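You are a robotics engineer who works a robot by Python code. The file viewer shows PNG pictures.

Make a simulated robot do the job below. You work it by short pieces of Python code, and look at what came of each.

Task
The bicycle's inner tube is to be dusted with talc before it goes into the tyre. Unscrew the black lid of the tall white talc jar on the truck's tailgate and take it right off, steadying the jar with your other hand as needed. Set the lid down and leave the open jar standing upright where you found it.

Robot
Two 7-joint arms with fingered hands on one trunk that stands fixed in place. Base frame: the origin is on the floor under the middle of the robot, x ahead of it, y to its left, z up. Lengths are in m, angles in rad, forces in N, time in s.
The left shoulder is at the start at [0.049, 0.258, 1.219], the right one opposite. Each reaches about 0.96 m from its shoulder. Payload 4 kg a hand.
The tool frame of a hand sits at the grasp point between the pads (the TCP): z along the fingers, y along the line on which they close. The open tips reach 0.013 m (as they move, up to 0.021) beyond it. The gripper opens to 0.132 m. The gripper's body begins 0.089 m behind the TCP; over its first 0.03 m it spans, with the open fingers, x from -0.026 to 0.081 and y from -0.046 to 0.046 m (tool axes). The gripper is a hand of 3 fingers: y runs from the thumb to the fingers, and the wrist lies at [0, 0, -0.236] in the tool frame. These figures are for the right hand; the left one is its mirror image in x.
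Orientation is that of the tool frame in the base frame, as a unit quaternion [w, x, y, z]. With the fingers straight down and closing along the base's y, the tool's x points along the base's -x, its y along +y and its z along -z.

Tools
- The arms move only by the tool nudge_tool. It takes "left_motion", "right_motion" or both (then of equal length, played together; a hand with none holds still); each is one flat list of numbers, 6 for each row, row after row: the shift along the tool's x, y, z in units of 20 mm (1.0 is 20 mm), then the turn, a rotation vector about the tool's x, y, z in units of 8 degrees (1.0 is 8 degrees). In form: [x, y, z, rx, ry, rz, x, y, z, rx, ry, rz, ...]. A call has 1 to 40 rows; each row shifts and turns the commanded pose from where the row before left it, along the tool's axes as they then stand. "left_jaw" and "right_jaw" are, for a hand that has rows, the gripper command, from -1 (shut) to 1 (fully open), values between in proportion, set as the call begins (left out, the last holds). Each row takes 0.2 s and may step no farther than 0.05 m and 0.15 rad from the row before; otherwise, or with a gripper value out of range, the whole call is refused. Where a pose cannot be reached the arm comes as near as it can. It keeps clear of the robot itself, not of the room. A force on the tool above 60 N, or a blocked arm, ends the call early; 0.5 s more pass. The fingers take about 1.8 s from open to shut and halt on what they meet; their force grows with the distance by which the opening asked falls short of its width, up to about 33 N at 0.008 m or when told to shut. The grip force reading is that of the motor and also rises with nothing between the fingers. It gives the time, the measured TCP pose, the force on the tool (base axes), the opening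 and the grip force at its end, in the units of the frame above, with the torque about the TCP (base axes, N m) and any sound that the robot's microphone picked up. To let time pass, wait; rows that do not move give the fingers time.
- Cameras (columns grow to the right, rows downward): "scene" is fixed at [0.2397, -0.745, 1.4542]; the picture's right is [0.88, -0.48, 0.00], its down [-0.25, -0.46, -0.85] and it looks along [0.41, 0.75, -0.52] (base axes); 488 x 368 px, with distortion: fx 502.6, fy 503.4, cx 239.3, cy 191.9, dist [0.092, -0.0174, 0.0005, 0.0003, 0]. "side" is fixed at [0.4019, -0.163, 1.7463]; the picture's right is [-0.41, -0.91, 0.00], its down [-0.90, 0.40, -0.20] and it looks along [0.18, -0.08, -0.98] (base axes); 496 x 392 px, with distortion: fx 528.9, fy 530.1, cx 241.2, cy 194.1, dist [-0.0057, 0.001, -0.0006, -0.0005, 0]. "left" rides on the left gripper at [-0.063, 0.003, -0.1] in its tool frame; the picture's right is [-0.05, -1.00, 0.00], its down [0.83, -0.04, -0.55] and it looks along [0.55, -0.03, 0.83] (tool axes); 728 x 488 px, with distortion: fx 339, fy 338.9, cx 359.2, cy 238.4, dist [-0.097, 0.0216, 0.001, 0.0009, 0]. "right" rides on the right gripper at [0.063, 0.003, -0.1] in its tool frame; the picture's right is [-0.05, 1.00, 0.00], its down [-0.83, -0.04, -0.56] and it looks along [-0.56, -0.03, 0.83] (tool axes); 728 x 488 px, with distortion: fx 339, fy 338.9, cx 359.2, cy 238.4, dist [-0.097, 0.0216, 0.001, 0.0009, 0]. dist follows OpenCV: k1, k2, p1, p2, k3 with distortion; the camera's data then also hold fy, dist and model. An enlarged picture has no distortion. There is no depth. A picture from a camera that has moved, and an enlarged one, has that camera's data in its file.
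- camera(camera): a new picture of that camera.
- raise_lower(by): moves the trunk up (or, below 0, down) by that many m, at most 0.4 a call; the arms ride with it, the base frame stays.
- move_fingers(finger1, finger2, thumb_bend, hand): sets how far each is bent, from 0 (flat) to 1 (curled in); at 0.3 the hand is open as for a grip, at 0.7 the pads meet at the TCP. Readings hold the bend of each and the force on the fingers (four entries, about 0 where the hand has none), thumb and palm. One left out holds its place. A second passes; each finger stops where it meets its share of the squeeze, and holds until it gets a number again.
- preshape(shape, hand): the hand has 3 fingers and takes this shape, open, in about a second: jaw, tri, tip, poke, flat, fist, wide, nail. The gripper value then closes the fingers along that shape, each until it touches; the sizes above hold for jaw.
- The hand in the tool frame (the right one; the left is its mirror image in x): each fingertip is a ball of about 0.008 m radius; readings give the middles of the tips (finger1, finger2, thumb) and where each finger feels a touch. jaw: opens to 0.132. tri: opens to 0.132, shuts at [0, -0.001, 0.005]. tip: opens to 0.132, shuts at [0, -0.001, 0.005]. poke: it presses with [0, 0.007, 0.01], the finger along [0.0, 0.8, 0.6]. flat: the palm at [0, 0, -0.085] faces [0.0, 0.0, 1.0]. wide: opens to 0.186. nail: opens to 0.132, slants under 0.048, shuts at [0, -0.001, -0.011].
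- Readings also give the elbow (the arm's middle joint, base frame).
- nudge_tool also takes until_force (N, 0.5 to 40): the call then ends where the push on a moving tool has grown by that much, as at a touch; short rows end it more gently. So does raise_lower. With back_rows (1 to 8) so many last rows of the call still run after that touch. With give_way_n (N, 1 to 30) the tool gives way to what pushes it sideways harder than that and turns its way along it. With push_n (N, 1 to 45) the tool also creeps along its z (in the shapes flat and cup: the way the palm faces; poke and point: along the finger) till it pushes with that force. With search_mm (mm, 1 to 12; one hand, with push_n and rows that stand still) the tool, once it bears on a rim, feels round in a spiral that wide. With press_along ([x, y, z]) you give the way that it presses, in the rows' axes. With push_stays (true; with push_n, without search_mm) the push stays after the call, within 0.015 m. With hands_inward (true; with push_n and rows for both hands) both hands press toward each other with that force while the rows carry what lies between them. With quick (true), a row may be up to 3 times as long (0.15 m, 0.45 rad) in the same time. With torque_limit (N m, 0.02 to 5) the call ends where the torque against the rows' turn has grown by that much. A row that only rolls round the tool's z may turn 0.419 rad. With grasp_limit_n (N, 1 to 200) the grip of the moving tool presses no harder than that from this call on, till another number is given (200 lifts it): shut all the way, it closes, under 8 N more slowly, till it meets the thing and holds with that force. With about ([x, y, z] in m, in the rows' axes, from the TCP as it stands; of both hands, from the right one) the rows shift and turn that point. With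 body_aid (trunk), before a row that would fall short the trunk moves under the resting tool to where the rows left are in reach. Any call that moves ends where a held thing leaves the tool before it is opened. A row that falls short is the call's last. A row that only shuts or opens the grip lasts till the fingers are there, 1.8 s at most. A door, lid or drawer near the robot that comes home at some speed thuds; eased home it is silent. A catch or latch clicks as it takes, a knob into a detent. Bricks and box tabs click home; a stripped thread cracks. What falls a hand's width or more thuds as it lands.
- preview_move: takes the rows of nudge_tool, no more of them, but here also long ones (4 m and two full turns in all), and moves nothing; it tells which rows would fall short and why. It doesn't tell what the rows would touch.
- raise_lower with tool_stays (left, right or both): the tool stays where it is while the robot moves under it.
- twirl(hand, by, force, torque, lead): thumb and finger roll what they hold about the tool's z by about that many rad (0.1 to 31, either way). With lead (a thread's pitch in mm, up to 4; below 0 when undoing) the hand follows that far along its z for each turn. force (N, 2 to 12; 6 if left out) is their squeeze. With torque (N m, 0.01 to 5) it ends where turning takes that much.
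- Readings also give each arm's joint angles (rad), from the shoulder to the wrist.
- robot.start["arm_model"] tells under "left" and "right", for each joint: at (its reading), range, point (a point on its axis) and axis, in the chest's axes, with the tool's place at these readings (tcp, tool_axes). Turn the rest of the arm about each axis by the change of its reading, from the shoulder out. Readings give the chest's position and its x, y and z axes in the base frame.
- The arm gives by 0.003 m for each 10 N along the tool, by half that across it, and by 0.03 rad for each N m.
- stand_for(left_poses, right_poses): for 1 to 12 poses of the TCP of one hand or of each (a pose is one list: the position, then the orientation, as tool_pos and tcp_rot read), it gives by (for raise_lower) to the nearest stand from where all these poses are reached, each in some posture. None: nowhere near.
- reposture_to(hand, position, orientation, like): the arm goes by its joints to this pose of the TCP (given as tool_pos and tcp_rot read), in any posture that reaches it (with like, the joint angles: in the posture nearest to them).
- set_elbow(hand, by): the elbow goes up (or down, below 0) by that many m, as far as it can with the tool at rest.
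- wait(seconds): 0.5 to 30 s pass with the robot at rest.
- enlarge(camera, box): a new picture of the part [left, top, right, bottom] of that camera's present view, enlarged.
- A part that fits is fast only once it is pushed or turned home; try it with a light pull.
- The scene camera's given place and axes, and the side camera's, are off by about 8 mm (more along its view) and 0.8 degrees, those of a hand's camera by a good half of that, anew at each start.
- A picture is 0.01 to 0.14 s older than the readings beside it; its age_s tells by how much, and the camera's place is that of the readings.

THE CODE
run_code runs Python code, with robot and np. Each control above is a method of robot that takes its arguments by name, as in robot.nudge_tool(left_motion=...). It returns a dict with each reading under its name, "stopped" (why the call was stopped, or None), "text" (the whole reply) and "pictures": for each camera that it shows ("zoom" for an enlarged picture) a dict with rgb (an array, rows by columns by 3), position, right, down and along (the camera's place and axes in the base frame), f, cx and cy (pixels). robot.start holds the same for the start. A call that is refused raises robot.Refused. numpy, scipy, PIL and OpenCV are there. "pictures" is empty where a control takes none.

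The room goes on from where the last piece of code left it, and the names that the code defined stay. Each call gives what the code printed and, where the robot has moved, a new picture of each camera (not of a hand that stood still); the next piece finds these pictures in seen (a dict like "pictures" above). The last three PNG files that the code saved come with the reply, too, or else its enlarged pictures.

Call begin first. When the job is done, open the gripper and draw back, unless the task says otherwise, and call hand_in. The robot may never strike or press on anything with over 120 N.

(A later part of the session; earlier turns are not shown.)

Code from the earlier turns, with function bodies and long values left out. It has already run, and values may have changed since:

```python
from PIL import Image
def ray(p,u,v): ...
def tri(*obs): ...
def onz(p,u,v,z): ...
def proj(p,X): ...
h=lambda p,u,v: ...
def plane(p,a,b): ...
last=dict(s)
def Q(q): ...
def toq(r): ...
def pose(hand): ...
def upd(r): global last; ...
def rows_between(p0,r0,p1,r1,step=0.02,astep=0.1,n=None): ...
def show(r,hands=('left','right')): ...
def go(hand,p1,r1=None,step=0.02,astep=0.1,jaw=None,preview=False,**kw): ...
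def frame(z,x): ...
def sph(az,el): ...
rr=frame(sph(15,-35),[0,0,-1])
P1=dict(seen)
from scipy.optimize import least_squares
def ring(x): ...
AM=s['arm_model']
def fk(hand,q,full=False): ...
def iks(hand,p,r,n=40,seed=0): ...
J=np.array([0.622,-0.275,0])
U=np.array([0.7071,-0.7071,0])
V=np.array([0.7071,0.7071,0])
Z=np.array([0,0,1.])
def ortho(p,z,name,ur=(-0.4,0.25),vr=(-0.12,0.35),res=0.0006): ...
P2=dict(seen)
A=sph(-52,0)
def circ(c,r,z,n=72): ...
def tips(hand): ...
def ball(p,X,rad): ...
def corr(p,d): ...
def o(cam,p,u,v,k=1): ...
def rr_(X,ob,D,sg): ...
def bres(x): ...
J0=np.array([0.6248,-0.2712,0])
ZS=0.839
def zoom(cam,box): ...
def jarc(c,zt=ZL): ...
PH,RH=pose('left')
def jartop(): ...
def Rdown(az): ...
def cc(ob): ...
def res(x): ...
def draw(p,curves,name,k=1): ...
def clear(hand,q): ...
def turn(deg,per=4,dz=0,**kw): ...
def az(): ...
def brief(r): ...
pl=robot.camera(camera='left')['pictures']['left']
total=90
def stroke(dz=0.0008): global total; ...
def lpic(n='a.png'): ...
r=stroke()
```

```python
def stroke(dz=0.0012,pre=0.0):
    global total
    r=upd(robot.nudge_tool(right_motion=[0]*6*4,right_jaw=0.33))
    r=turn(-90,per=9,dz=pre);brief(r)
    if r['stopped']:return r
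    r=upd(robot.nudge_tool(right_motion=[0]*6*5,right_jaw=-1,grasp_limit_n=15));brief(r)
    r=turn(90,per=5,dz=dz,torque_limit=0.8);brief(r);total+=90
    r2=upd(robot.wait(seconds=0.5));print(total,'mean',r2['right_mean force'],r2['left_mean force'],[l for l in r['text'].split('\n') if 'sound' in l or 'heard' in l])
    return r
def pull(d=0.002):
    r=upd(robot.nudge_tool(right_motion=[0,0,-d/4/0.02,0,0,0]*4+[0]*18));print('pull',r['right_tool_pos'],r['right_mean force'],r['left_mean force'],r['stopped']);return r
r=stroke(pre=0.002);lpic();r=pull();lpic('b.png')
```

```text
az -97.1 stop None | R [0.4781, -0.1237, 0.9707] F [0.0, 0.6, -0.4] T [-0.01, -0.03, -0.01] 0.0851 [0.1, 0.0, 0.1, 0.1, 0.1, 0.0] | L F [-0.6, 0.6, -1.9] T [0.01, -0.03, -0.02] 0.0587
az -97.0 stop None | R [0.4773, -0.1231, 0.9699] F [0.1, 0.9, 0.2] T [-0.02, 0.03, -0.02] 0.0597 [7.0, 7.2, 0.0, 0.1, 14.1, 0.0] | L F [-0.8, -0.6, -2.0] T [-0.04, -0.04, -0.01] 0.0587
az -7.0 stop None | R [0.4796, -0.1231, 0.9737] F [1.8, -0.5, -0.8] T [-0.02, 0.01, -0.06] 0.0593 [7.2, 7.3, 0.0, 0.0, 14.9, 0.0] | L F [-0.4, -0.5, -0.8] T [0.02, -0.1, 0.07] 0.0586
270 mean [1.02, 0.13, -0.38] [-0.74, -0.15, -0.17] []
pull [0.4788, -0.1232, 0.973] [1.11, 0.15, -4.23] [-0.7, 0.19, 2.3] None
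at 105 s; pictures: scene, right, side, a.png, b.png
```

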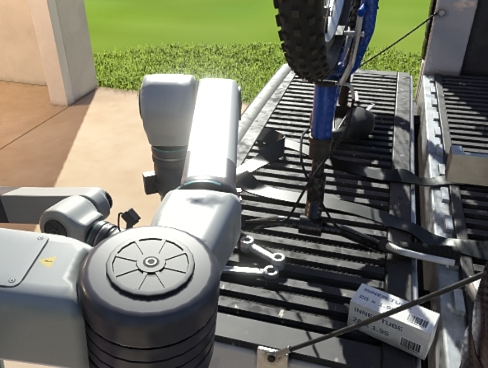

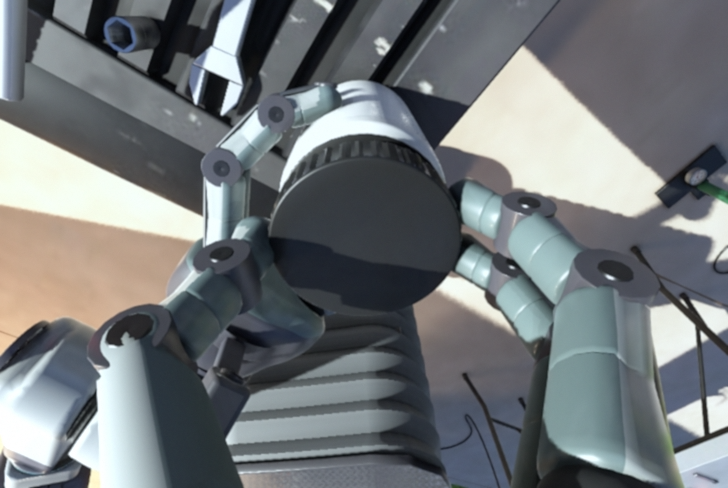

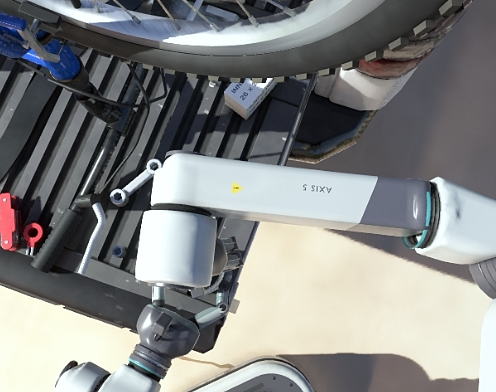

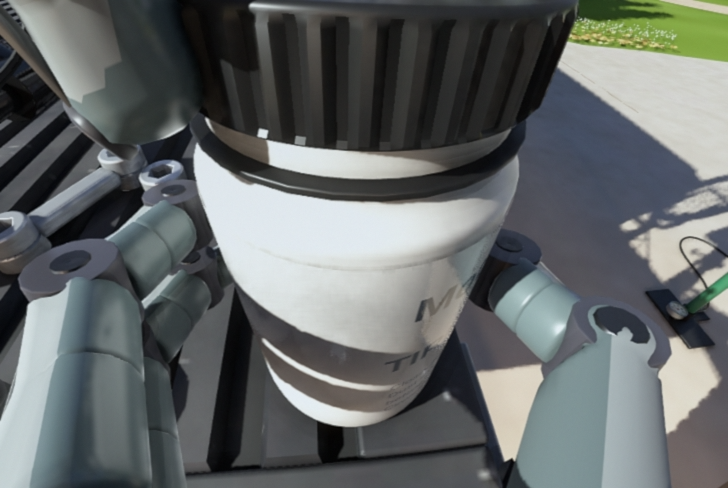

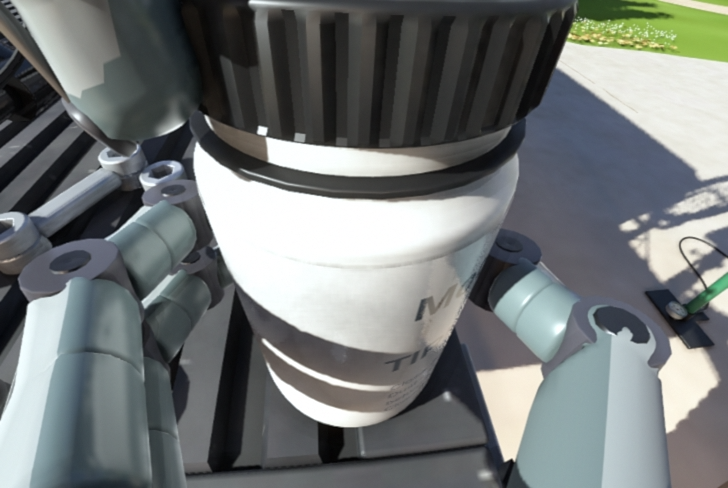

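```python
r=pull(-0.002);r=stroke(dz=0.001,pre=-0.0005);r=pull();lpic('b.png')
```

```text
pull [0.4806, -0.1222, 0.9719] [0.61, 0.34, -1.67] [-0.58, -0.16, -0.73] None
az -97.1 stop None | R [0.4803, -0.1227, 0.9719] F [0.7, 0.0, 0.6] T [-0.02, 0.0, -0.01] 0.0841 [0.0, 0.1, 0.0, 0.0, 0.0, 0.0] | L F [-0.7, -0.8, -1.2] T [-0.03, -0.02, -0.02] 0.0586
az -96.9 stop None | R [0.4802, -0.1227, 0.9718] F [-0.7, -0.3, 0.1] T [0.01, -0.01, 0.06] 0.0597 [7.3, 7.5, 0.0, 0.0, 14.0, 0.1] | L F [0.9, -0.5, -1.2] T [-0.01, 0.03, 0.0] 0.0586
az -7.0 stop None | R [0.4796, -0.1241, 0.9735] F [-0.2, -0.3, 0.8] T [0.0, 0.02, 0.02] 0.0593 [7.4, 7.8, 0.0, 0.0, 15.0, 0.1] | L F [-0.6, 0.1, -1.9] T [0.03, 0.0, 0.0] 0.0586
360 mean [-0.36, 0.12, -0.33] [-0.28, 0.08, -0.7] []
pull [0.4798, -0.1224, 0.9758] [0.07, 0.22, -0.24] [0.24, -0.11, -1.43] None
at 120 s; pictures: scene, side, b.png
```

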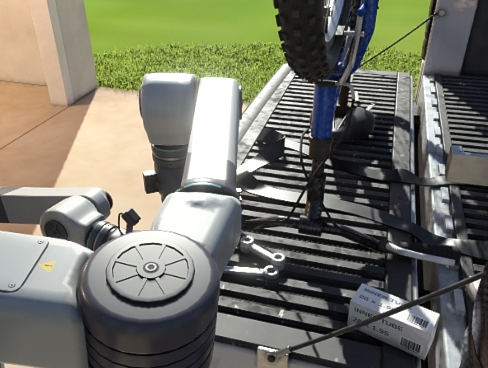

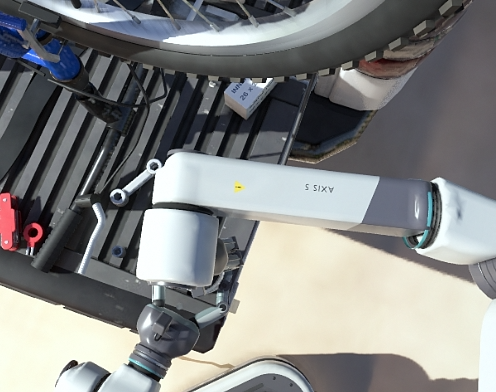

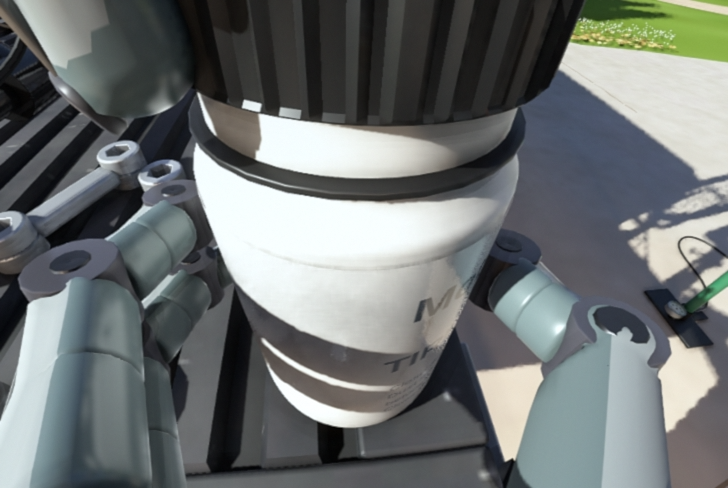

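```python
r=upd(robot.nudge_tool(right_motion=[0,0,-0.1,0,0,0]*14,until_force=4));brief(r);print(clear('right',last['right_joint angles']));lpic('b.png')
```

```text
az -7.5 stop None | R [0.4794, -0.124, 1.0039] F [-0.9, -0.2, -0.3] T [0.0, 0.01, 0.0] 0.0593 [7.4, 7.8, 0.0, 0.1, 14.8, 0.0] | L F [-0.1, -0.1, -0.8] T [0.02, 0.01, -0.03] 0.0586
{'fore': 0.042, 'wrist': 0.097, 'elb': 0.213, 'hand': 0.092}
at 123 s; pictures: scene, right, side, b.png
```

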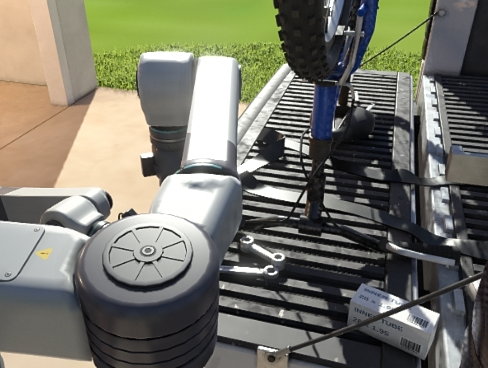

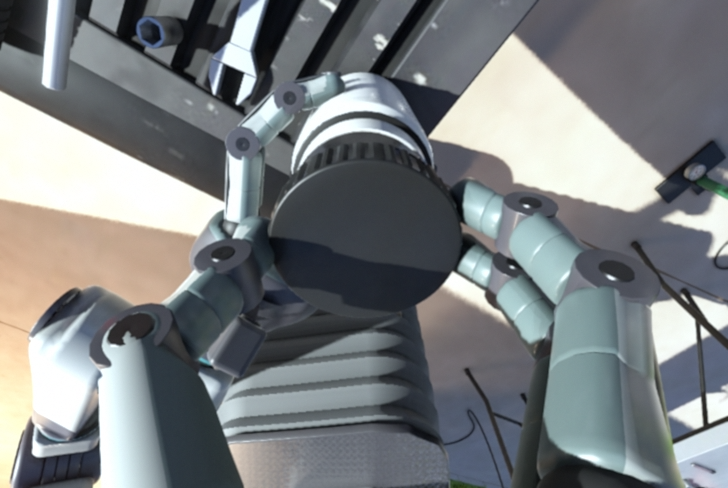

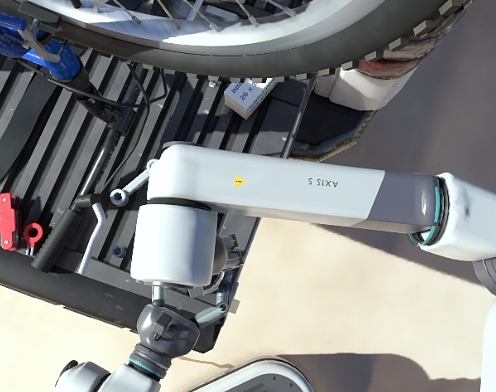

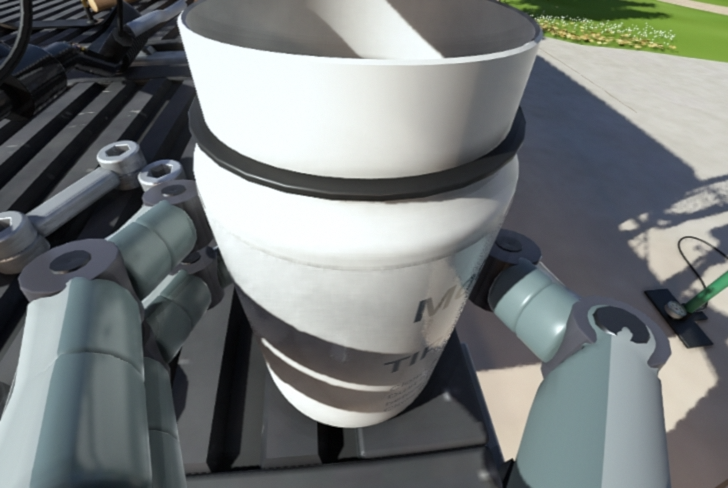

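```python
def W3(u,v,z): return J+u*U+v*V+z*Z
def ik1(hand,p,r,q0):
    q0=np.array(q0,float);rg=np.array(AM[hand]['range'])
    def f(q):
        P,Rt=fk(hand,q);return np.r_[(P-p)*10,(Rt.inv()*r).as_rotvec()*3,0.05*(q-q0)]
    return least_squares(f,np.clip(q0,rg[:,0]+1e-4,rg[:,1]-1e-4),bounds=(rg[:,0],rg[:,1])).x
path=[W3(-0.21,0.005,1.004),W3(-0.215,-0.15,1.0),W3(-0.2,-0.15,0.895),W3(-0.105,-0.14,0.89),W3(-0.098,0.005,0.885),W3(-0.098,0.005,0.855)]
q=last['right_joint angles'];RD=Rdown(-45)
for a,b in zip(path[:-1],path[1:]):
    for t in [0.33,0.66,1]:
        q=ik1('right',a+t*(b-a),RD,q);print((a+t*(b-a)).round(3),q.round(2),clear('right',q))
p0,r0=pose('right');rows=rows_between(p0,r0,path[0],RD,0.05,0.15)
for a,b in zip(path[:-1],path[1:]):rows+=rows_between(a,RD,b,RD,0.03)
print(robot.preview_move(right_motion=rows)['text'])
```

```text
[ 0.44  -0.158  1.003] [ 1.57  0.88 -1.38  1.95 -1.61  1.69  0.28] {'fore': 0.053, 'wrist': 0.105, 'elb': 0.256, 'hand': 0.105}
[ 0.402 -0.193  1.001] [ 1.55  1.03 -1.37  2.09 -1.59  1.68  0.27] {'fore': 0.072, 'wrist': 0.121, 'elb': 0.301, 'hand': 0.124}
[ 0.364 -0.229  1.   ] [ 1.54  1.21 -1.36  2.23 -1.57  1.66  0.23] {'fore': 0.098, 'wrist': 0.144, 'elb': 0.351, 'hand': 0.148}
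[ 0.367 -0.233  0.965] [ 1.49  1.21 -1.4   2.22 -1.64  1.59  0.21] {'fore': 0.114, 'wrist': 0.155, 'elb': 0.36, 'hand': 0.163}
[ 0.371 -0.236  0.931] [ 1.43  1.22 -1.45  2.2  -1.71  1.53  0.2 ] {'fore': 0.133, 'wrist': 0.169, 'elb': 0.367, 'hand': 0.181}
[ 0.375 -0.24   0.895] [ 1.38  1.21 -1.49  2.17 -1.77  1.46  0.18] {'fore': 0.154, 'wrist': 0.186, 'elb': 0.373, 'hand': 0.201}
[ 0.399 -0.259  0.893] [ 1.39  1.22 -1.48  2.09 -1.76  1.45  0.09] {'fore': 0.144, 'wrist': 0.167, 'elb': 0.377, 'hand': 0.184}
[ 0.424 -0.279  0.892] [ 1.39  1.22 -1.48  2.01 -1.74  1.45  0.  ] {'fore': 0.137, 'wrist': 0.15, 'elb': 0.38, 'hand': 0.17}
[ 0.449 -0.3    0.89 ] [ 1.39  1.22 -1.47  1.92 -1.73  1.44 -0.08] {'fore': 0.135, 'wrist': 0.136, 'elb': 0.379, 'hand': 0.158}
[ 0.484 -0.268  0.888] [ 1.41  1.07 -1.47  1.8  -1.73  1.46 -0.05] {'fore': 0.108, 'wrist': 0.111, 'elb': 0.341, 'hand': 0.134}
[ 0.52  -0.235  0.887] [ 1.42  0.93 -1.47  1.67 -1.74  1.48 -0.05] {'fore': 0.084, 'wrist': 0.088, 'elb': 0.303, 'hand': 0.114}
[ 0.556 -0.202  0.885] [ 1.44  0.79 -1.47  1.52 -1.74  1.49 -0.05] {'fore': 0.064, 'wrist': 0.07, 'elb': 0.266, 'hand': 0.097}
[ 0.556 -0.202  0.875] [ 1.43  0.78 -1.48  1.51 -1.75  1.47 -0.06] {'fore': 0.074, 'wrist': 0.078, 'elb': 0.268, 'hand': 0.106}
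[ 0.556 -0.202  0.865] [ 1.41  0.78 -1.48  1.5  -1.76  1.45 -0.06] {'fore': 0.083, 'wrist': 0.086, 'elb': 0.269, 'hand': 0.114}
[ 0.556 -0.202  0.855] [ 1.4   0.78 -1.49  1.5  -1.77  1.44 -0.06] {'fore': 0.092, 'wrist': 0.095, 'elb': 0.271, 'hand': 0.124}
every row is in reach
right fingertips at the last pose, as now bent (base frame): [[0.539, -0.236, 0.85], [0.522, -0.22, 0.849], [0.584, -0.173, 0.85]]
at 123 s; pictures: scene, side
```

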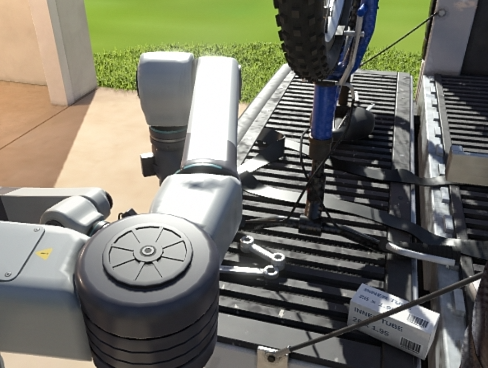

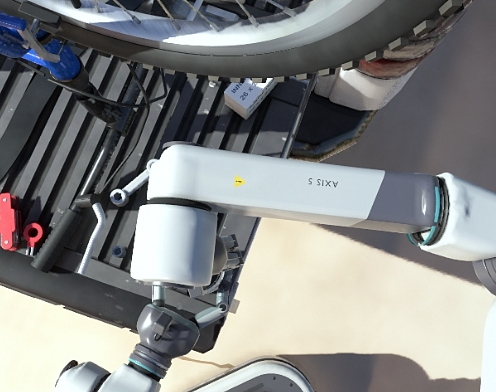

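```python
for w in path[:4]:
    r=go('right',w,RD,step=0.012);print(clear('right',last['right_joint angles']))
    if r['stopped']:break
```

```text
t 124.4 stopped None
right pos [0.4762, -0.1234, 1.0021] q [-0.001, 0.925, -0.381, 0.001] F [-0.2, -0.3, 0.1] T [0.01, 0.02, 0.0] open 0.0593 gf 14.7
   ff [7.4, 7.8, 0.0, 0.0, 14.8, 0.0] j [1.576, 0.728, -1.377, 1.803, -1.63, 1.705, 0.272] elb [0.3215, -0.4593, 1.1946]
{'fore': 0.045, 'wrist': 0.1, 'elb': 0.215, 'hand': 0.094}
t 127.4 stopped None
right pos [0.3622, -0.2301, 1.0031] q [0.003, 0.925, -0.379, 0.0] F [0.7, -0.4, -0.7] T [0.0, 0.02, 0.01] open 0.0593 gf 15.0
   ff [7.4, 7.8, 0.0, 0.0, 14.8, 0.0] j [1.515, 1.196, -1.318, 2.239, -1.567, 1.688, 0.243] elb [0.2016, -0.5621, 1.2004]
{'fore': 0.1, 'wrist': 0.146, 'elb': 0.352, 'hand': 0.15}
t 129.8 stopped None
right pos [0.376, -0.2388, 0.8936] q [0.001, 0.924, -0.383, 0.001] F [0.1, -0.6, 0.0] T [-0.02, -0.02, 0.0] open 0.0593 gf 14.5
   ff [7.4, 7.8, 0.0, 0.0, 14.7, 0.0] j [1.34, 1.194, -1.445, 2.173, -1.792, 1.482, 0.197] elb [0.1946, -0.5615, 1.1707]
{'fore': 0.156, 'wrist': 0.189, 'elb': 0.374, 'hand': 0.203}
t 131.8 stopped None
right pos [0.448, -0.2997, 0.891] q [-0.001, 0.923, -0.384, 0.0] F [-0.5, 0.0, -0.5] T [-0.05, 0.01, -0.01] open 0.0594 gf 14.4
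   ff [7.5, 7.7, 0.0, 0.0, 14.7, 0.0] j [1.342, 1.22, -1.41, 1.934, -1.74, 1.461, -0.07] elb [0.1883, -0.5678, 1.1761]
{'fore': 0.134, 'wrist': 0.137, 'elb': 0.385, 'hand': 0.158}
at 132 s; pictures: scene, right, side
```

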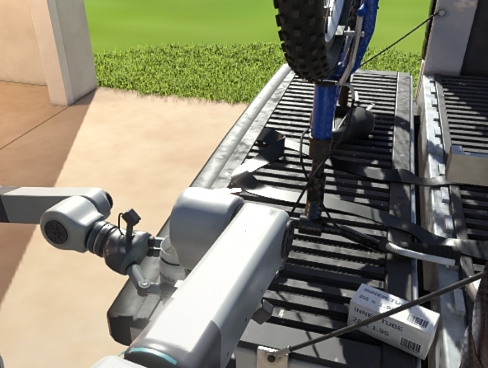

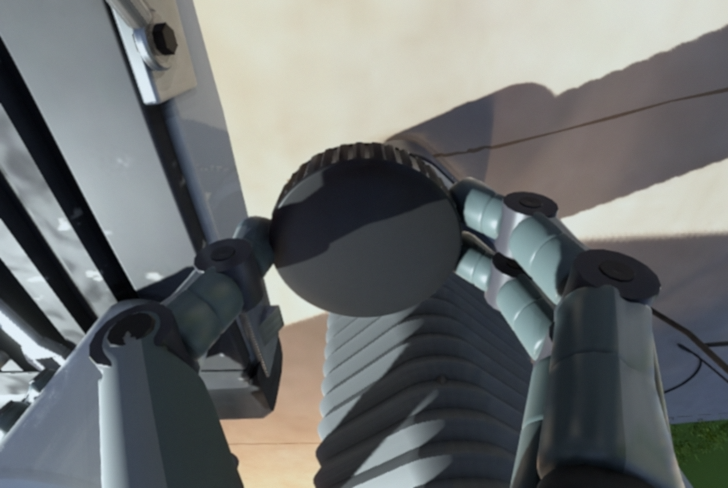

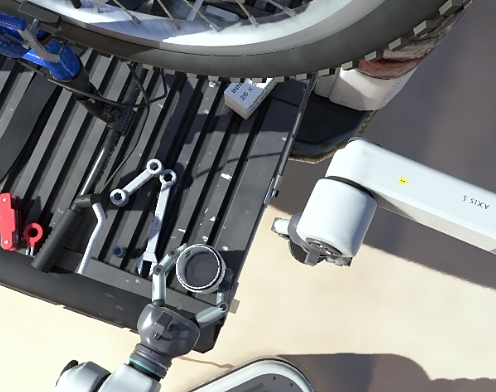

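```python
r=go('right',W3(-0.100,0.008,0.880),RD,step=0.01,until_force=5);print(clear('right',last['right_joint angles']))
if not r['stopped']:
    r=go('right',W3(-0.100,0.008,0.862),RD,step=0.004,until_force=3)
if not r['stopped']:
    r=go('right',W3(-0.100,0.008,0.845),RD,step=0.001,until_force=2.5)
r=upd(robot.wait(seconds=0.5));print(r['right_tool_pos'],r['right_mean force'],r['right_torque'],r['right_touch'],r['right_finger forces']);lpic()
```

```text
t 138.3 stopped None
right pos [0.5567, -0.1982, 0.8798] q [-0.001, 0.923, -0.384, 0.001] F [0.0, 0.5, 0.1] T [0.01, -0.03, -0.02] open 0.0594 gf 14.6
   ff [7.5, 7.9, 0.0, 0.1, 14.5, 0.0] j [1.415, 0.778, -1.443, 1.531, -1.765, 1.497, -0.037] elb [0.3033, -0.4729, 1.1519]
{'fore': 0.065, 'wrist': 0.073, 'elb': 0.267, 'hand': 0.1}
t 139.6 stopped None
right pos [0.5587, -0.1992, 0.8627] q [-0.001, 0.923, -0.384, 0.001] F [1.3, 0.0, -0.3] T [0.02, 0.01, 0.01] open 0.0594 gf 14.8
   ff [7.5, 7.8, 0.1, 0.0, 14.6, 0.1] j [1.391, 0.771, -1.454, 1.511, -1.78, 1.468, -0.044] elb [0.3027, -0.4738, 1.1457]
t 141.9 stopped stopped in row 9 (right hand): the force on the tool changed by as much as was asked; the commanded pose now lies on the row's line, as far along as the tool got
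right pos [0.5568, -0.1994, 0.8544] q [0.001, 0.925, -0.38, -0.001] F [-0.2, 0.2, -0.1] T [0.05, 0.0, 0.0] open 0.0594 gf 14.7
   ff [7.8, 7.8, 0.1, 0.1, 14.7, 0.0] j [1.382, 0.768, -1.457, 1.506, -1.785, 1.457, -0.052] elb [0.3046, -0.4725, 1.1441]
[0.5568, -0.1994, 0.8542] [-0.22, -0.03, 0.27] [-0.02, -0.03, 0.0] [[0.0093, 0.0321, 0.0057], [-0.0092, 0.0315, 0.0055], [0.0, -0.0337, 0.0044]] [8.4, 7.7, 0.1, 0.0, 14.8, 0.1]
at 142 s; pictures: scene, right, side, a.png
```

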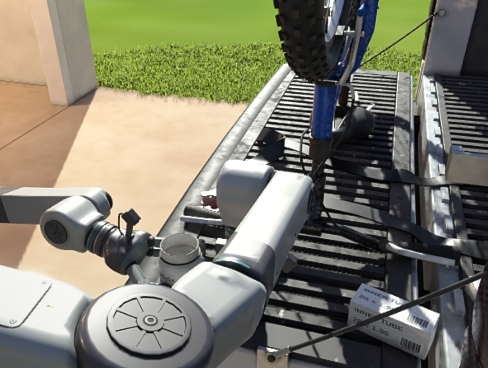

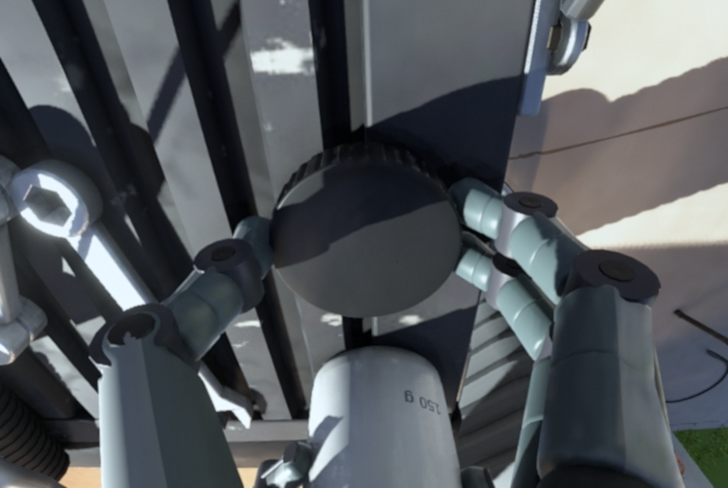

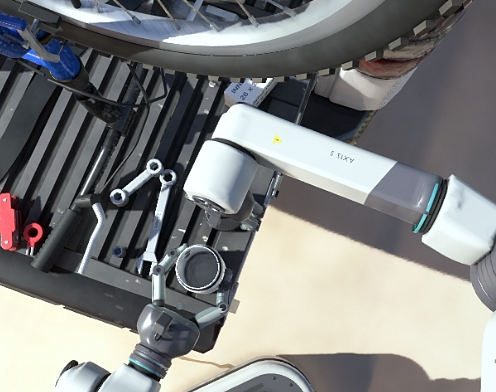

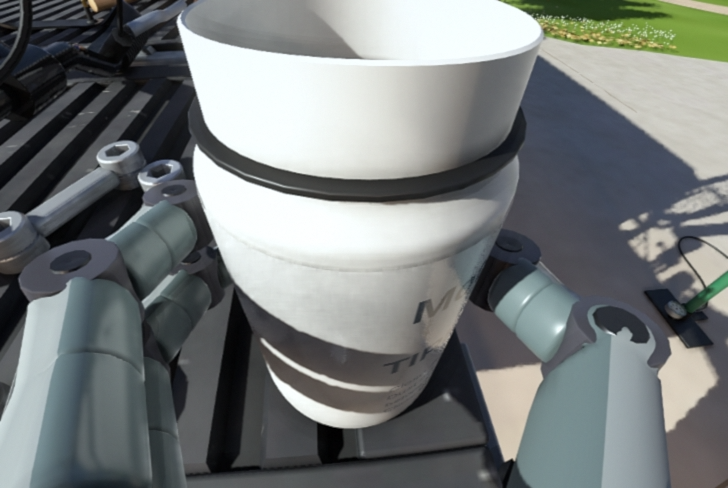

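```python
r=upd(robot.nudge_tool(right_motion=[0]*6*5,right_jaw=0.3));show(r,['right'])
r=go('right',W3(-0.100,0.008,0.89),RD,step=0.006)
pr=robot.camera(camera='right')['pictures']['right'];Image.fromarray(pr['rgb']).save('b.png')
r=go('right',W3(-0.105,-0.17,0.90),RD,step=0.012)
r=go('right',W3(-0.12,-0.26,0.93),RD,step=0.015);print(clear('right',last['right_joint angles']))
```

```text
t 144.6 stopped None
right pos [0.5569, -0.1995, 0.8539] q [0.001, 0.925, -0.38, -0.001] F [1.0, 1.0, 0.2] T [0.01, 0.01, -0.04] open 0.0874 gf 0.0
   ff [0.0, 0.1, 0.1, 0.1, 0.0, 0.0] j [1.381, 0.768, -1.457, 1.506, -1.787, 1.456, -0.052] elb [0.3046, -0.4725, 1.1441]
t 146.3 stopped None
right pos [0.5585, -0.1978, 0.8909] q [0.0, 0.923, -0.384, -0.001] F [0.9, 0.0, 0.4] T [-0.04, 0.0, 0.02] open 0.0874 gf 0.1
   ff [0.0, 0.1, 0.0, 0.0, 0.0, 0.0] j [1.424, 0.778, -1.429, 1.532, -1.756, 1.518, -0.038] elb [0.3046, -0.4729, 1.1561]
t 149.9 stopped None
right pos [0.4267, -0.321, 0.901] q [0.0, 0.923, -0.384, 0.0] F [0.4, 0.0, -0.1] T [0.0, 0.0, 0.03] open 0.0874 gf 0.1
   ff [0.0, 0.0, 0.0, 0.0, 0.0, 0.0] j [1.346, 1.319, -1.401, 2.002, -1.716, 1.459, -0.101] elb [0.1566, -0.5804, 1.1872]
t 151.7 stopped None
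right pos [0.3521, -0.3743, 0.9294] q [0.0, 0.923, -0.384, 0.0] F [0.1, 0.5, -0.2] T [0.0, -0.03, -0.03] open 0.0874 gf 0.1
   ff [0.0, 0.0, 0.0, 0.0, 0.0, 0.1] j [1.328, 1.641, -1.368, 2.197, -1.644, 1.429, -0.22] elb [0.0565, -0.5998, 1.2219]
{'fore': 0.2, 'wrist': 0.194, 'elb': 0.484, 'hand': 0.209}
at 152 s; pictures: scene, right, side, b.png
```

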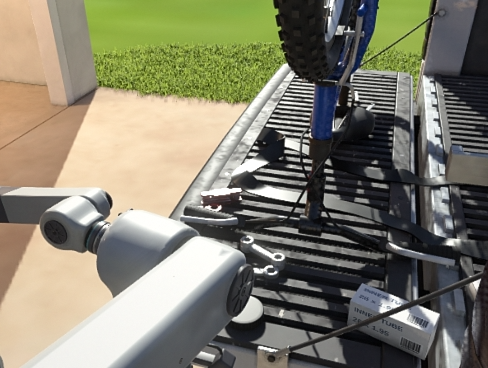

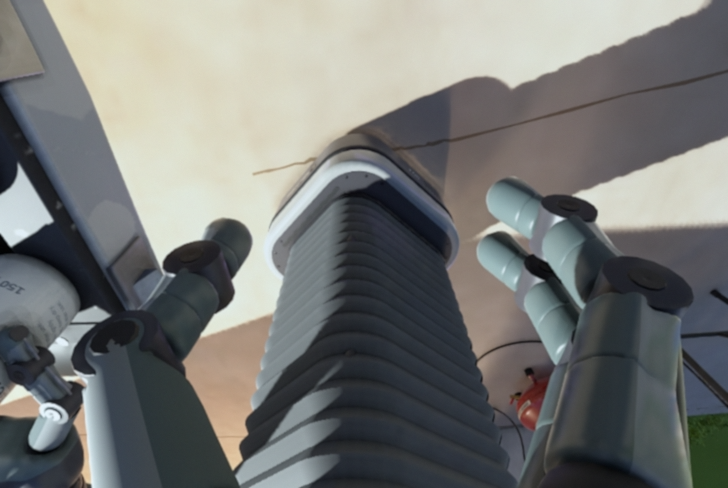

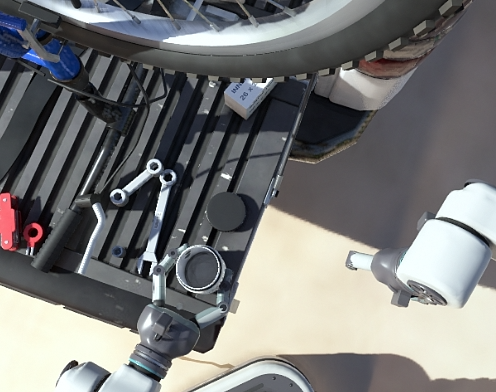

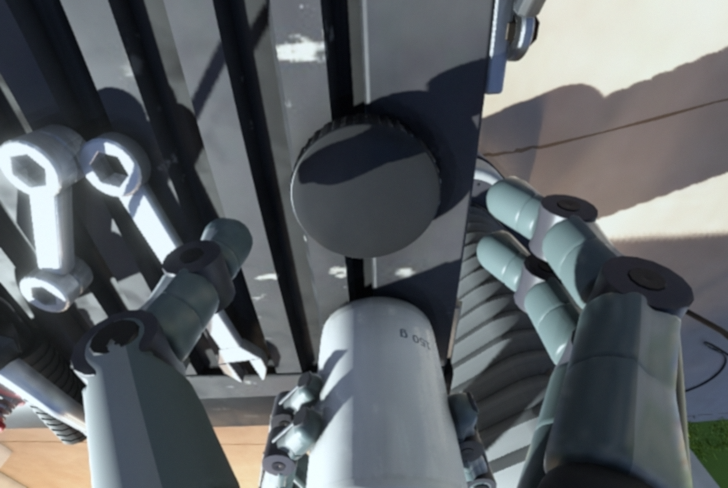

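```python
r=go('right',[0.36,-0.45,1.05],rr,step=0.02,astep=0.08)
p,_=pose('left')
r=go('left',p+0.042*Z,RH,step=0.004)
zb=zoom('scene',[100,200,330,368]);Image.fromarray(zb['rgb']).save('a.png')
```

```text
t 157.7 stopped None
right pos [0.3605, -0.449, 1.0516] q [0.458, -0.119, 0.879, 0.059] F [0.4, 0.7, -0.8] T [-0.03, -0.01, 0.0] open 0.0874 gf 0.1
   ff [0.0, 0.1, 0.0, 0.0, 0.1, 0.1] j [1.468, 2.473, -1.723, 2.41, -0.955, 0.408, 0.7] elb [-0.1934, -0.4941, 1.2687]
t 160.2 stopped None
left pos [0.4848, -0.1306, 0.9449] q [0.564, 0.342, 0.701, -0.272] F [-0.1, 0.2, -2.8] T [0.01, 0.01, 0.0] open 0.0584 gf 31.9
   ff [17.4, 16.2, 0.0, 0.0, 30.4, 0.0] j [0.339, 0.368, -0.745, 1.986, -2.618, 0.52, -1.653] elb [0.1422, 0.3619, 0.9079]
at 160 s; pictures: scene, right, left, side, a.png
```

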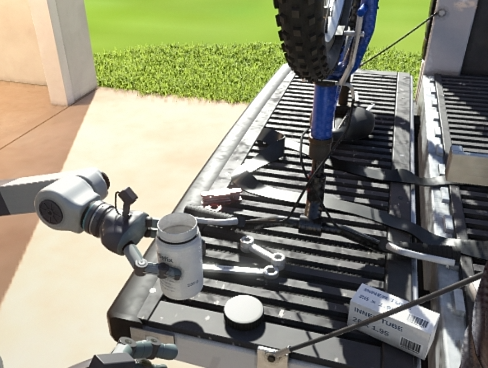

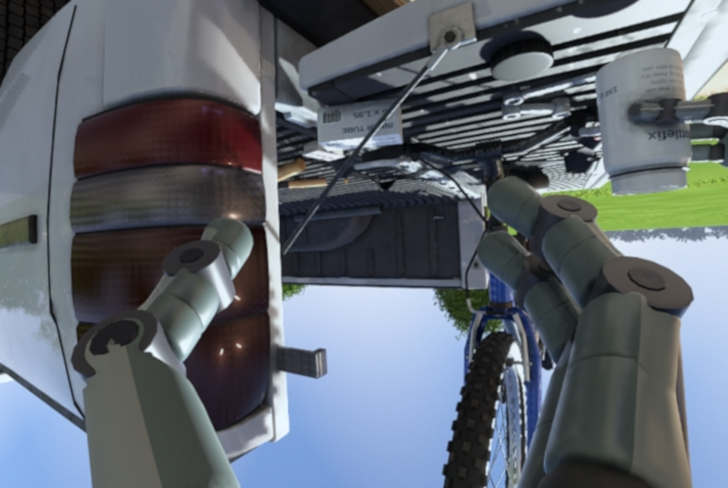

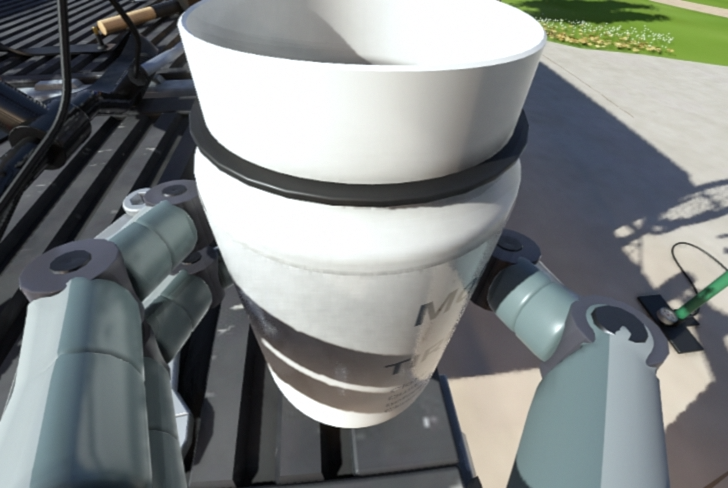

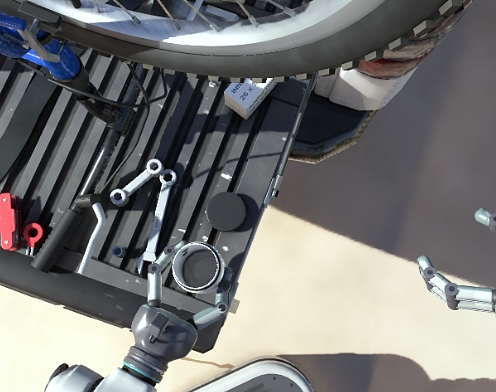

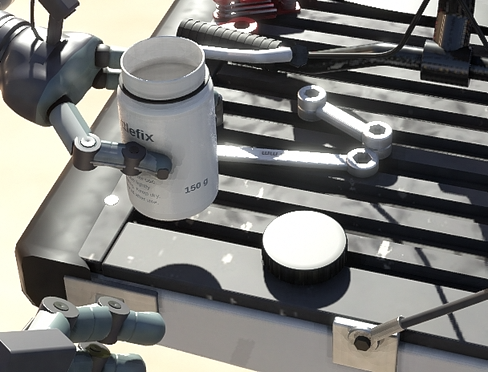

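```python
PT=PH+np.array([0.003,0,0])
r=go('left',PT+0.043*Z,RH,step=0.008)
if not r['stopped']: r=go('left',PT+0.01*Z,RH,step=0.004,until_force=3)
if not r['stopped']: r=go('left',PT-0.006*Z,RH,step=0.001,until_force=3)
r=upd(robot.wait(seconds=0.6));print(r['left_mean force'],r['left_tool_pos'],r['left_torque'])
zb=zoom('scene',[210,230,400,368]);zc=zoom('right',[370,20,560,200])
draw(zb,[circ(J0,0.035,ZS+0.004),circ(J0,0.031,0.970)],'a.png');draw(zc,[circ(J0,0.035,ZS+0.004),circ(J0,0.031,0.970)],'b.png')
```

```text
t 165.8 stopped None
left pos [0.6316, -0.2741, 0.944] q [0.564, 0.342, 0.701, -0.272] F [-0.1, -0.2, -1.6] T [0.0, -0.04, -0.01] open 0.0584 gf 31.9
   ff [17.3, 16.2, 0.0, 0.1, 30.4, 0.0] j [0.805, -0.037, -0.901, 1.213, -2.485, 0.339, -1.728] elb [0.2748, 0.2198, 0.9719]
t 167.8 stopped None
left pos [0.6324, -0.2787, 0.9127] q [0.565, 0.339, 0.703, -0.27] F [-0.3, -0.3, -3.0] T [-0.01, -0.02, 0.0] open 0.0584 gf 32.6
   ff [17.4, 16.2, 0.1, 0.0, 30.4, 0.0] j [0.808, -0.049, -0.948, 1.127, -2.463, 0.251, -1.738] elb [0.2769, 0.2163, 0.9726]
t 171.5 stopped stopped in row 16 (left hand): the force on the tool changed by as much as was asked; the commanded pose now lies on the row's line, as far along as the tool got
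left pos [0.6304, -0.2774, 0.9035] q [0.563, 0.342, 0.702, -0.27] F [-0.2, 1.1, 0.6] T [0.08, -0.07, 0.01] open 0.0587 gf 32.2
   ff [17.5, 16.3, 0.0, 0.0, 30.4, 0.1] j [0.826, -0.033, -0.991, 1.103, -2.423, 0.216, -1.742] elb [0.2812, 0.2223, 0.9775]
[-0.16, 0.48, 0.28] [0.6305, -0.2774, 0.9035] [0.02, -0.03, -0.01]
at 172 s; pictures: scene, left, side, a.png, b.png
```

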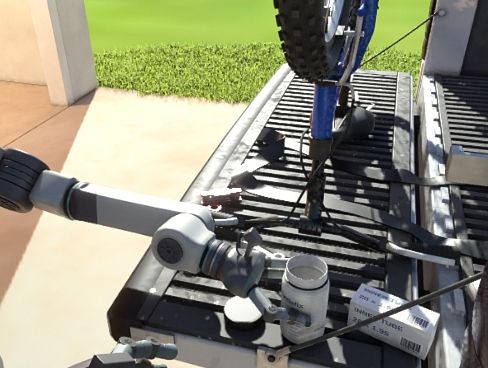

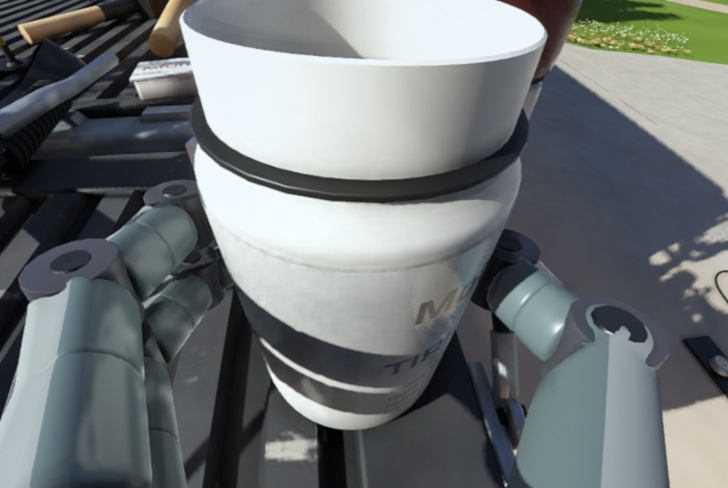

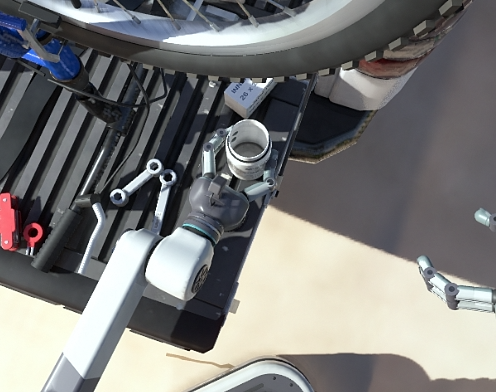

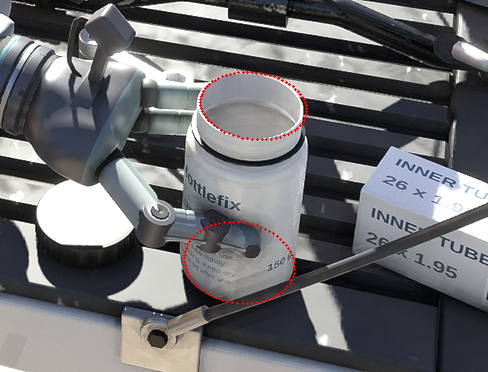

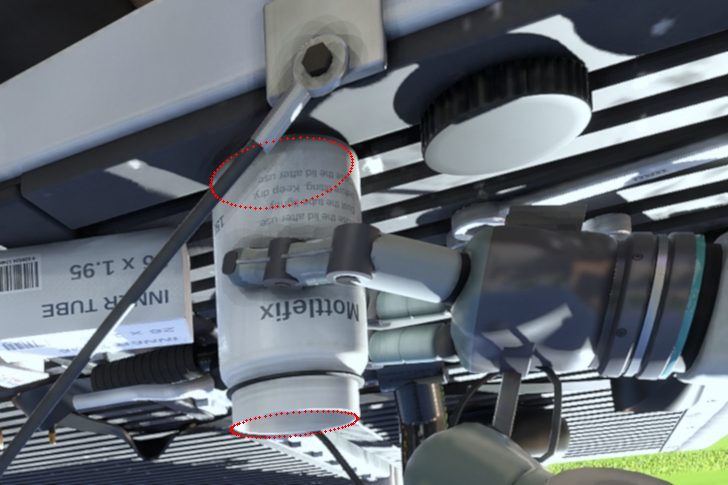

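```python
r=upd(robot.nudge_tool(left_motion=[0]*6*3,left_jaw=-1,grasp_limit_n=6))
r=upd(robot.nudge_tool(left_motion=[0]*6*6,left_jaw=0.6));show(r,['left'])
p,_=pose('left')
r=go('left',p-0.07*A+0.015*Z,RH,step=0.007,until_force=4)
if not r['stopped']: r=go('left',J-0.17*A+0.97*Z,RH,step=0.012)
```

```text
t 175.8 stopped None
left pos [0.6304, -0.2777, 0.9035] q [0.564, 0.341, 0.702, -0.271] F [-0.4, 0.2, -0.3] T [0.03, 0.02, -0.01] open 0.1038 gf 0.1
   ff [0.0, 0.1, 0.0, 0.1, 0.1, 0.0] j [0.826, -0.033, -0.993, 1.103, -2.419, 0.215, -1.74] elb [0.2812, 0.2223, 0.9775]
t 179.2 stopped None
left pos [0.5886, -0.2214, 0.9182] q [0.566, 0.342, 0.7, -0.271] F [-0.4, -0.4, -0.4] T [0.03, -0.01, -0.01] open 0.1038 gf 0.2
   ff [0.0, 0.0, 0.0, 0.1, 0.0, 0.1] j [0.642, 0.117, -0.876, 1.452, -2.527, 0.358, -1.721] elb [0.2384, 0.2749, 0.9346]
t 181.5 stopped None
left pos [0.5161, -0.1417, 0.9709] q [0.565, 0.342, 0.701, -0.27] F [-0.3, 0.0, 0.5] T [0.0, 0.03, -0.03] open 0.1038 gf 0.0
   ff [0.0, 0.0, 0.0, 0.0, 0.1, 0.0] j [0.445, 0.318, -0.744, 1.923, -2.588, 0.571, -1.646] elb [0.1756, 0.3441, 0.9153]
at 181 s; pictures: scene, left, side
```

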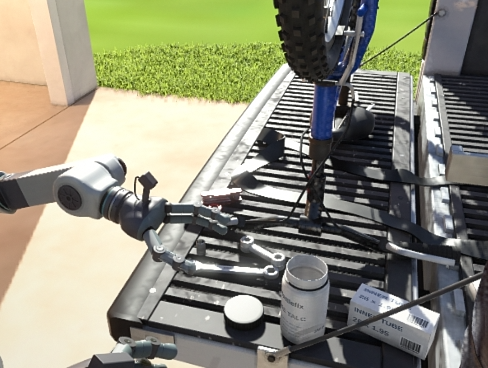

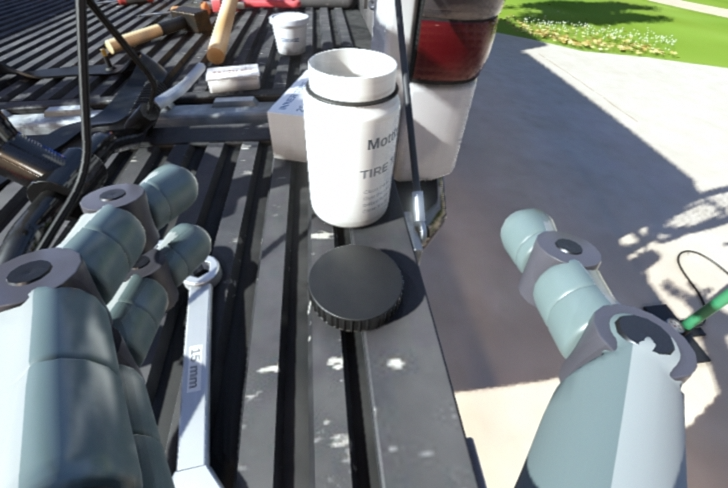

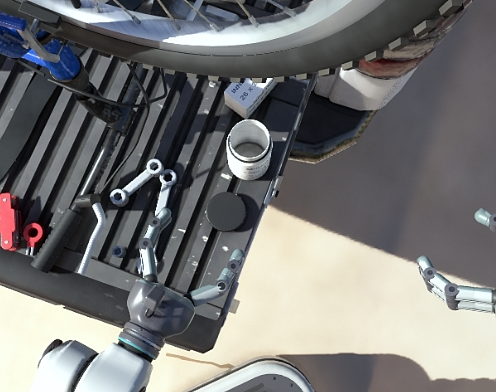

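```python
r=go('left',[0.44,-0.05,1.05],RH,step=0.015,jaw=1)
r=upd(robot.nudge_tool(right_motion=[0]*6*4,right_jaw=1))
r=upd(robot.wait(seconds=2));show(r)
a=robot.camera(camera='side')['pictures']['side'];b=robot.camera(camera='scene')['pictures']['scene']
Image.fromarray(np.hstack([P2['side']['rgb'],a['rgb']])).resize((1488,588),Image.LANCZOS).save('a.png')
Image.fromarray(np.hstack([P1['scene']['rgb'],b['rgb']])).resize((1464,552),Image.LANCZOS).save('b.png')
zb=zoom('scene',[210,230,400,368]);draw(zb,[circ(J0,0.035,ZS+0.004),circ(J0,0.031,0.970)],'c.png')
```

```text
t 183.8 stopped None
left pos [0.4392, -0.0505, 1.0491] q [0.564, 0.339, 0.702, -0.273] F [0.3, 0.3, 0.6] T [-0.04, 0.02, -0.02] open 0.1319 gf 0.1
   ff [0.0, 0.0, 0.0, 0.0, 0.0, 0.1] j [0.3, 0.553, -0.539, 2.354, -2.485, 0.754, -1.552] elb [0.1281, 0.421, 0.9317]
t 187.6 stopped None
left pos [0.4396, -0.0509, 1.0488] q [0.563, 0.34, 0.701, -0.274] F [-0.1, -0.5, 1.1] T [0.02, 0.04, -0.01] open 0.1319 gf 0.0
   ff [0.1, 0.1, 0.1, 0.0, 0.0, 0.0] j [0.3, 0.553, -0.541, 2.353, -2.485, 0.752, -1.553] elb [0.1281, 0.421, 0.9317]
right pos [0.3607, -0.4493, 1.0513] q [0.459, -0.121, 0.878, 0.06] F [-0.1, -0.1, -0.4] T [0.01, 0.02, -0.02] open 0.1317 gf 0.0
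   ff [0.1, 0.1, 0.1, 0.0, 0.1, 0.0] j [1.47, 2.471, -1.724, 2.407, -0.955, 0.41, 0.696] elb [-0.1934, -0.4937, 1.2692]
at 188 s; pictures: scene, right, left, side, a.png, b.png, c.png
```

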